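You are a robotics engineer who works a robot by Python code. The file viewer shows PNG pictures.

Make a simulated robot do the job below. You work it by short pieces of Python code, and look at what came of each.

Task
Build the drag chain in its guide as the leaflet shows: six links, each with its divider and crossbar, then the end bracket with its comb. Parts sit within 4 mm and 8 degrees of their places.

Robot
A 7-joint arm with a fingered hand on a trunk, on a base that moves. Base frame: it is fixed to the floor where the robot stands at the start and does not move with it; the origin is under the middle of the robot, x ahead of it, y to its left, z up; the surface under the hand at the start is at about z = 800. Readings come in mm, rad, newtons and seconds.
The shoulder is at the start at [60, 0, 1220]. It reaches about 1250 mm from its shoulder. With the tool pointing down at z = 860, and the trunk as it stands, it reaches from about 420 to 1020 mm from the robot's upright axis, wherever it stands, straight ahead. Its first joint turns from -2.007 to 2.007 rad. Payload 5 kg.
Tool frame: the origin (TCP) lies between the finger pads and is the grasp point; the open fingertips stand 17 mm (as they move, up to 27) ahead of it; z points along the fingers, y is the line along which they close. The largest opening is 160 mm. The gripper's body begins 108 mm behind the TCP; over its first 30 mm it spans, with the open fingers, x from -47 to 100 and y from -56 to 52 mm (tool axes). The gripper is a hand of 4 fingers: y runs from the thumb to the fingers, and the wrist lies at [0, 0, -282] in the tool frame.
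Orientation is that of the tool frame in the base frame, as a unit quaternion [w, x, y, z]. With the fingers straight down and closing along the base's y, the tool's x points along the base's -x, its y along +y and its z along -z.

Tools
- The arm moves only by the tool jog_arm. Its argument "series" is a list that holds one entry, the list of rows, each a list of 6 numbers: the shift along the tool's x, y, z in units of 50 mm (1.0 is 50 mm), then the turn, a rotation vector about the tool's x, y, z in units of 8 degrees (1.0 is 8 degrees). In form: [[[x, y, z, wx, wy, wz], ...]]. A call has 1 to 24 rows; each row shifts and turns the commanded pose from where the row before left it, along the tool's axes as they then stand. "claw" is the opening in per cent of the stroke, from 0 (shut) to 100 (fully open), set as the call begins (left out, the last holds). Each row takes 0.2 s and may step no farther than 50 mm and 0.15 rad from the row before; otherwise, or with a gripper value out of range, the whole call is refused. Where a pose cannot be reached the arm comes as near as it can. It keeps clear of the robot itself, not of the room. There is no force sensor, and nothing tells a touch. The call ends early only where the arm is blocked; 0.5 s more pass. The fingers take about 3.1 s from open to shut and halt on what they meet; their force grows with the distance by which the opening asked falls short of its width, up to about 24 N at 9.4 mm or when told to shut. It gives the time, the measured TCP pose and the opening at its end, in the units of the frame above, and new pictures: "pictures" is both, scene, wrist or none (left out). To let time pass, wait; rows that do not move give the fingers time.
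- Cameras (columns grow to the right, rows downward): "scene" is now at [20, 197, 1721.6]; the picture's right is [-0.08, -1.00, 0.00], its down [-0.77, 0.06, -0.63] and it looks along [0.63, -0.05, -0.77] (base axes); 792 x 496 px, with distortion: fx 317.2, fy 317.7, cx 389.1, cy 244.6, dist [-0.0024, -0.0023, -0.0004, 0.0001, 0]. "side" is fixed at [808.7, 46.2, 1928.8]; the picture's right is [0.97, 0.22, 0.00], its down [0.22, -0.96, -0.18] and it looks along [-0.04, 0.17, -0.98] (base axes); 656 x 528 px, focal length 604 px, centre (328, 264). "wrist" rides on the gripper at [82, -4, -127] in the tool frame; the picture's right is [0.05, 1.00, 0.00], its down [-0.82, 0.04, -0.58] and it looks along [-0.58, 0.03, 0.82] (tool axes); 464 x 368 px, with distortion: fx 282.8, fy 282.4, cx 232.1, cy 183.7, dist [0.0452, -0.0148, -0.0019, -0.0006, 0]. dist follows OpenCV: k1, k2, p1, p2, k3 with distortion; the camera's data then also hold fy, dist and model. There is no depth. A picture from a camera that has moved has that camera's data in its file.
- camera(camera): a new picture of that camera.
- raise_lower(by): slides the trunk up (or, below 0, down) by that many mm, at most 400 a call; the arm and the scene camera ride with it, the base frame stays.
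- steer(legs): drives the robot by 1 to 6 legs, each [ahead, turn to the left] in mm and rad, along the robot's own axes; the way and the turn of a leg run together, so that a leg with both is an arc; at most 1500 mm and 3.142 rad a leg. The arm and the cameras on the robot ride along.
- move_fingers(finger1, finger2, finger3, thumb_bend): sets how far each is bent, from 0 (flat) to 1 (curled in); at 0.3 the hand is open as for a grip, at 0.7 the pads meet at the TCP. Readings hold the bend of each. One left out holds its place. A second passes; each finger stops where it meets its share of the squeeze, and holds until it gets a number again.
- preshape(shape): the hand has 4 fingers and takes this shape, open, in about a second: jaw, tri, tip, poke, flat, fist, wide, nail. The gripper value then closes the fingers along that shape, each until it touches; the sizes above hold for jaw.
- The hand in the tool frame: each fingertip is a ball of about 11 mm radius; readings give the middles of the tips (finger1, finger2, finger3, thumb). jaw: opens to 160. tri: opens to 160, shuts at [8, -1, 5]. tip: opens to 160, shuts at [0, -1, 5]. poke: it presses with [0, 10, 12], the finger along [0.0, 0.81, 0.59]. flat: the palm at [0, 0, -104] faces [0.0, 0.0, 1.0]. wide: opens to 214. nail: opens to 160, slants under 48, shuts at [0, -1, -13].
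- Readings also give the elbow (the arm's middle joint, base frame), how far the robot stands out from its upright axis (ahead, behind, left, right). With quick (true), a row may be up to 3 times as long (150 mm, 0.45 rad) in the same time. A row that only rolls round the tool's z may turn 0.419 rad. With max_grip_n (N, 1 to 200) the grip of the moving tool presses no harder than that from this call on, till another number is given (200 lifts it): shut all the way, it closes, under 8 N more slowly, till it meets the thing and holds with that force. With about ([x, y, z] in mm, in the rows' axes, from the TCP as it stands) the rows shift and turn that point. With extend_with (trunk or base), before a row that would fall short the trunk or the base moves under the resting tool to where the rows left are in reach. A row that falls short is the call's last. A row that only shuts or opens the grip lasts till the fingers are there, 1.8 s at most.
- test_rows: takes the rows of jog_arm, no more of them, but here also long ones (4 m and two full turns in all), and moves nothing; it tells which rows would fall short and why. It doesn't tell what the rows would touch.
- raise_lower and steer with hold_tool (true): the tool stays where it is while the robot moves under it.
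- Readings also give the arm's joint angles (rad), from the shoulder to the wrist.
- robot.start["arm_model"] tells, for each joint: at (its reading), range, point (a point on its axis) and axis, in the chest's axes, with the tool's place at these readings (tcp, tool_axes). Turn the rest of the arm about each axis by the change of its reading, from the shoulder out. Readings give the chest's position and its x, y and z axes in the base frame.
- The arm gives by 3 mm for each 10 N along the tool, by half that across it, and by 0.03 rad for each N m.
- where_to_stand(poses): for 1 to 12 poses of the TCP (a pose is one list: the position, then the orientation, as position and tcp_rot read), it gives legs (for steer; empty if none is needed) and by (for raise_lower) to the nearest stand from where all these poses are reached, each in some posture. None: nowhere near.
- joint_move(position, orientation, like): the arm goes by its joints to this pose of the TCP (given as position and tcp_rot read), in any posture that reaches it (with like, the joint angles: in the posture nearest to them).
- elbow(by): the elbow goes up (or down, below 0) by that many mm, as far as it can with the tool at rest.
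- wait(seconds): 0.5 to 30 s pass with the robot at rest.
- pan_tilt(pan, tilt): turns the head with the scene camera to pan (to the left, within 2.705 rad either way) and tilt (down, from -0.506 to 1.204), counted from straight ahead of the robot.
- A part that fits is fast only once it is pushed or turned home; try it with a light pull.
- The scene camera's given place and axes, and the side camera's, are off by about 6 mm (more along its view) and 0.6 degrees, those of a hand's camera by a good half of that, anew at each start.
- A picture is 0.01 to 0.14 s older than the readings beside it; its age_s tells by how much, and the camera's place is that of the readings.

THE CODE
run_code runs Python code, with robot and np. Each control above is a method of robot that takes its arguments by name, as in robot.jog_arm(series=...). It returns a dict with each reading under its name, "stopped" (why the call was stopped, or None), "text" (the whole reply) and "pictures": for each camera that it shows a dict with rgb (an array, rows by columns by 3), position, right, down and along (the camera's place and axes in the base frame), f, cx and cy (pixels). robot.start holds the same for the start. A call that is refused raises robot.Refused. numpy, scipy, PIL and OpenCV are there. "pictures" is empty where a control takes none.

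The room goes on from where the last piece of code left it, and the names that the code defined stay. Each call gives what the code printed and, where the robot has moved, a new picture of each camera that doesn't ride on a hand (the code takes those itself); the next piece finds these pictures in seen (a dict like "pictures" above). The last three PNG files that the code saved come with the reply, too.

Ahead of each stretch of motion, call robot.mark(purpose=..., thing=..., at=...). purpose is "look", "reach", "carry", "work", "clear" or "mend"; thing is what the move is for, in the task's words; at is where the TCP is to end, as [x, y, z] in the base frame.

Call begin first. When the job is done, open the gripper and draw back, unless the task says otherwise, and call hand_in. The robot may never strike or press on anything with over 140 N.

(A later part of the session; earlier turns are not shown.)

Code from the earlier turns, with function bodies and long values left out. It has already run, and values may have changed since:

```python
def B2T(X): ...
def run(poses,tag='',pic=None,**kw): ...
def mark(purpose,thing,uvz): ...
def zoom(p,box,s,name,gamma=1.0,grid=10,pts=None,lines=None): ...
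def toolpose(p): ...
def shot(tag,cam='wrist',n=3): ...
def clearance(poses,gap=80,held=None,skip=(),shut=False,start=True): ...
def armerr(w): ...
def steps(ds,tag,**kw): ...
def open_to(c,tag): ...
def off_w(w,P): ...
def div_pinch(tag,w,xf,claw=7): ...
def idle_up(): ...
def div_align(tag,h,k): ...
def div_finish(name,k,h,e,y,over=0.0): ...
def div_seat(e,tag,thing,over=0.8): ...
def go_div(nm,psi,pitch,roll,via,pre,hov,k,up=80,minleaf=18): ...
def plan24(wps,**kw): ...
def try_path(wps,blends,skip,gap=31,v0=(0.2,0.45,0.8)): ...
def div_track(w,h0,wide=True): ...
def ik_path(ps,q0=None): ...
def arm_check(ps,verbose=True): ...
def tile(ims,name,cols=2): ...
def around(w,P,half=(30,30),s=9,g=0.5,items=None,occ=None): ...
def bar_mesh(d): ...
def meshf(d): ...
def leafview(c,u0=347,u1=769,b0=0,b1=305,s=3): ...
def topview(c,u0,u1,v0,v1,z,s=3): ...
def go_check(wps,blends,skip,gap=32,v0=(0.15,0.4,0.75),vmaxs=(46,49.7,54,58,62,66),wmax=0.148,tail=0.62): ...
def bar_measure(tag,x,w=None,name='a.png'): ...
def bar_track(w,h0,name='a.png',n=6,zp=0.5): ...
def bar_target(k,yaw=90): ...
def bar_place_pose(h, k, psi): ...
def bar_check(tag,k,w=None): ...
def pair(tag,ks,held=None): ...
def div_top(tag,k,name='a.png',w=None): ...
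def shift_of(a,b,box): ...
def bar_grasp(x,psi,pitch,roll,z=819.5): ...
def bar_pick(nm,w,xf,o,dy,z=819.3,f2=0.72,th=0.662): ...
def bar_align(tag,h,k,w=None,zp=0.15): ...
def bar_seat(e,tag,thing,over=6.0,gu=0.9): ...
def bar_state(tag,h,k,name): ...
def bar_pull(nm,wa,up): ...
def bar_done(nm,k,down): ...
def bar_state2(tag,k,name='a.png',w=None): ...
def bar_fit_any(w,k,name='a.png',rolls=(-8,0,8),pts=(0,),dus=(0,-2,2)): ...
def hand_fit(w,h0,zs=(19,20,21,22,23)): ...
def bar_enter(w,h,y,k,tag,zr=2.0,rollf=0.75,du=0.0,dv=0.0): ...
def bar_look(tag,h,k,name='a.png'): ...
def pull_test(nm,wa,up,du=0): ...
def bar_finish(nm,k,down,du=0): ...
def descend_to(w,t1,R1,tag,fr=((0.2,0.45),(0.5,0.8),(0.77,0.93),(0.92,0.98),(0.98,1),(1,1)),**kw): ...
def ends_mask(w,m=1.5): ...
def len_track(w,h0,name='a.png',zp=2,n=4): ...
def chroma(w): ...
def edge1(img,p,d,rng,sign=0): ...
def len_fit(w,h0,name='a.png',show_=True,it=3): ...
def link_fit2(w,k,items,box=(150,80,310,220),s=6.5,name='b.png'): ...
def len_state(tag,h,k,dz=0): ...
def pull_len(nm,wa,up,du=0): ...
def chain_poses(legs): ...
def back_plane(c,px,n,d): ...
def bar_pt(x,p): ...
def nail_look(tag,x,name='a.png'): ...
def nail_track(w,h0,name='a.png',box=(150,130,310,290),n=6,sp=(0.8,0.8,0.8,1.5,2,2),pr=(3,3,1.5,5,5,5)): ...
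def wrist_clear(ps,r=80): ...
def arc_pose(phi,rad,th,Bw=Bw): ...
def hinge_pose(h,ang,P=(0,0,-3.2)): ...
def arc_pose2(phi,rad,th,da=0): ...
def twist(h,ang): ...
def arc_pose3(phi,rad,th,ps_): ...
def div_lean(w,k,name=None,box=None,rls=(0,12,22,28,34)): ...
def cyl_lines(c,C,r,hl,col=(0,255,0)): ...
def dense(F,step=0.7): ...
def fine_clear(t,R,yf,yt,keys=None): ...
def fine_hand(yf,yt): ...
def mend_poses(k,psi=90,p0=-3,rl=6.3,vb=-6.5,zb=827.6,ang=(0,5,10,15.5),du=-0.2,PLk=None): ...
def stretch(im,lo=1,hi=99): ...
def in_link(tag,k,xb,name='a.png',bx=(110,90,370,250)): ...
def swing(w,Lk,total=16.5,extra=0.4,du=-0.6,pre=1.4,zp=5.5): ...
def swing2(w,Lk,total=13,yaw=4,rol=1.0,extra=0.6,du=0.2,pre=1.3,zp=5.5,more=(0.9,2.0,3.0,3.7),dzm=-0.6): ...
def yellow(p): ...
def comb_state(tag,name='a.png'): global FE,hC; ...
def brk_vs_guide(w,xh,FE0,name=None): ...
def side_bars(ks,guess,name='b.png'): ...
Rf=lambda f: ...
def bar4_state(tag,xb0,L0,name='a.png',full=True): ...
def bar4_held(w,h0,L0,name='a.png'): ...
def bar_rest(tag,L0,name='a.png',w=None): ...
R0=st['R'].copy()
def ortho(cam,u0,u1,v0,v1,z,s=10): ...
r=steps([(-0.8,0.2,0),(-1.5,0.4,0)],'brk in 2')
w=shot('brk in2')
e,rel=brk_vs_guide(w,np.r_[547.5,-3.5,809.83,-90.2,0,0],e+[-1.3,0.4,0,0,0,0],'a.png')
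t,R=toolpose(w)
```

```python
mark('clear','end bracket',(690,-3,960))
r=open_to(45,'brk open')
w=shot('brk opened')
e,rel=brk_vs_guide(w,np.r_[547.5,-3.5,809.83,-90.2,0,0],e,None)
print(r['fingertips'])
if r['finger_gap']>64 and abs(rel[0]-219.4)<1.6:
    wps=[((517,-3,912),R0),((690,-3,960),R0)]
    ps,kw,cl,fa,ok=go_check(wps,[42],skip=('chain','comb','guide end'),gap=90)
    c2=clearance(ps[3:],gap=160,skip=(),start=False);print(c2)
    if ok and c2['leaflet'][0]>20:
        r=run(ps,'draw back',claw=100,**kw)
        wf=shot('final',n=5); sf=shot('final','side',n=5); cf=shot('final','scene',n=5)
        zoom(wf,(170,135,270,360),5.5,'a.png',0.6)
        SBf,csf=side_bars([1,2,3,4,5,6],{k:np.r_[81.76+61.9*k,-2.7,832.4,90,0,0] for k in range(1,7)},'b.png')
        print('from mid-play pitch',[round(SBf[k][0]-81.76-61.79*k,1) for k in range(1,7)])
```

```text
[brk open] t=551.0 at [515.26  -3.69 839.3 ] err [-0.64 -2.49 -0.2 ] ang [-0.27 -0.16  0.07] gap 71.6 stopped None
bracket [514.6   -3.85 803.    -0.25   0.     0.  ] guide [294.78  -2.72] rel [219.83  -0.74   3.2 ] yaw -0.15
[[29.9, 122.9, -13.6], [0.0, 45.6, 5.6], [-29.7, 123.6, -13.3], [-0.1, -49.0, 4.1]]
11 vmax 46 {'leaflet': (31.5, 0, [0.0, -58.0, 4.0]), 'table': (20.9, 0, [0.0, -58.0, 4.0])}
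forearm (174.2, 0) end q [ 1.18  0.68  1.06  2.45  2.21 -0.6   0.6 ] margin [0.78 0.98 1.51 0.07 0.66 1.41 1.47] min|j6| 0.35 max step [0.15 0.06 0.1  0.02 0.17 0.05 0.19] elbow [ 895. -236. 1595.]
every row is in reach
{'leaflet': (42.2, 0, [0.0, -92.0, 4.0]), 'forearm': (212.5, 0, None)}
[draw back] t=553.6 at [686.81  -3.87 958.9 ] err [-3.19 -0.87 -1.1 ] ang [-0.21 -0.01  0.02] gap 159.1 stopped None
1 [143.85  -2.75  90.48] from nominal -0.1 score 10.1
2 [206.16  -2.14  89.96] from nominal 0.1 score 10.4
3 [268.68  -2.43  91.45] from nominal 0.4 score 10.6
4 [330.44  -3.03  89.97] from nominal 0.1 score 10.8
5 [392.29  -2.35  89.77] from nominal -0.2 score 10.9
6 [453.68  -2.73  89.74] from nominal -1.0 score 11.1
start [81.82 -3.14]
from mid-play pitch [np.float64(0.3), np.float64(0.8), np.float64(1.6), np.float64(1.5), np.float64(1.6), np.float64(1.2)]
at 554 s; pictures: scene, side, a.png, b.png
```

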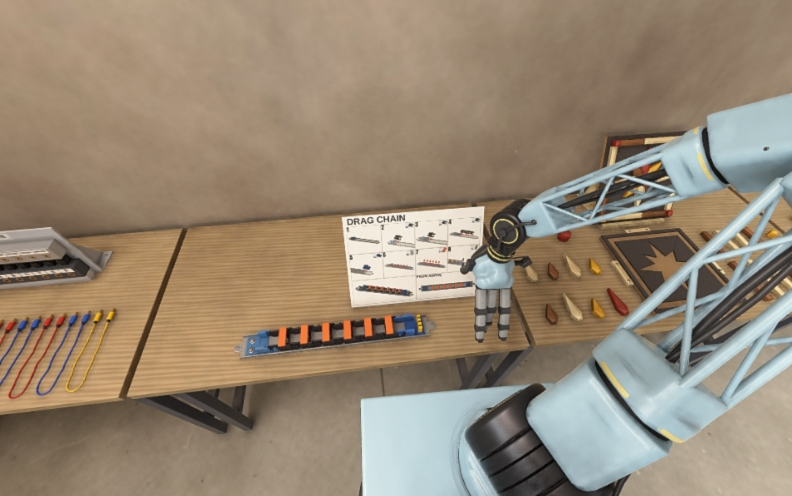

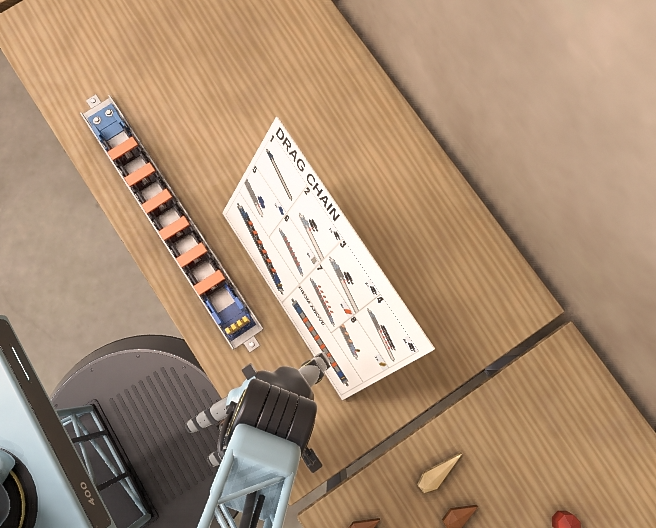

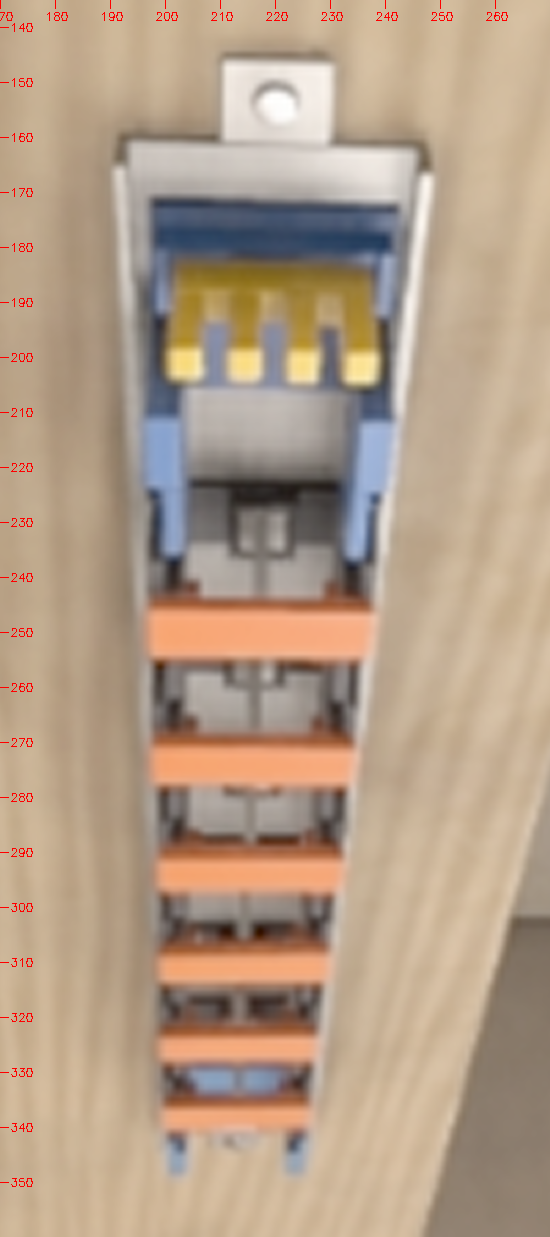

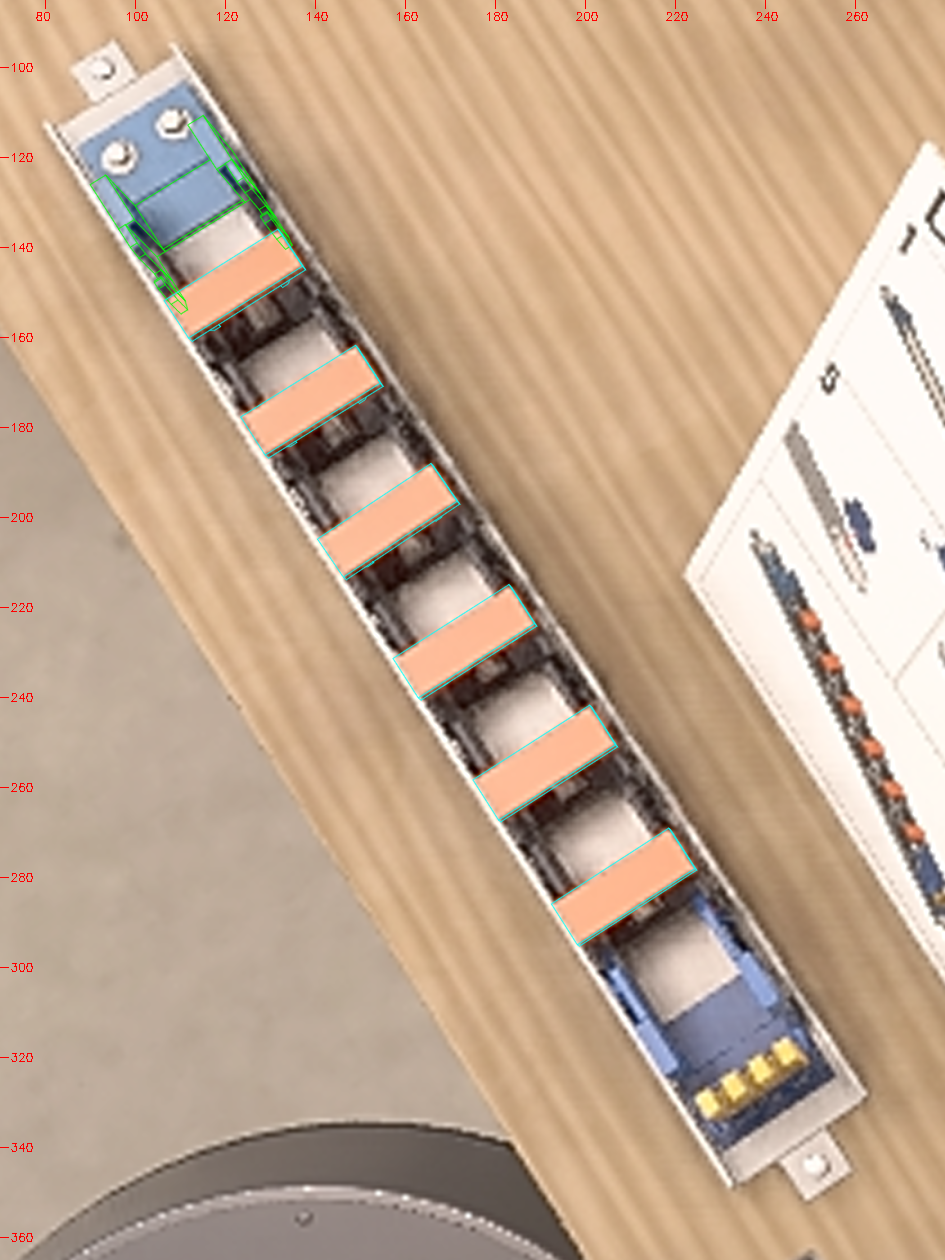

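Request:
hand_in()

```text
Handed in.
```

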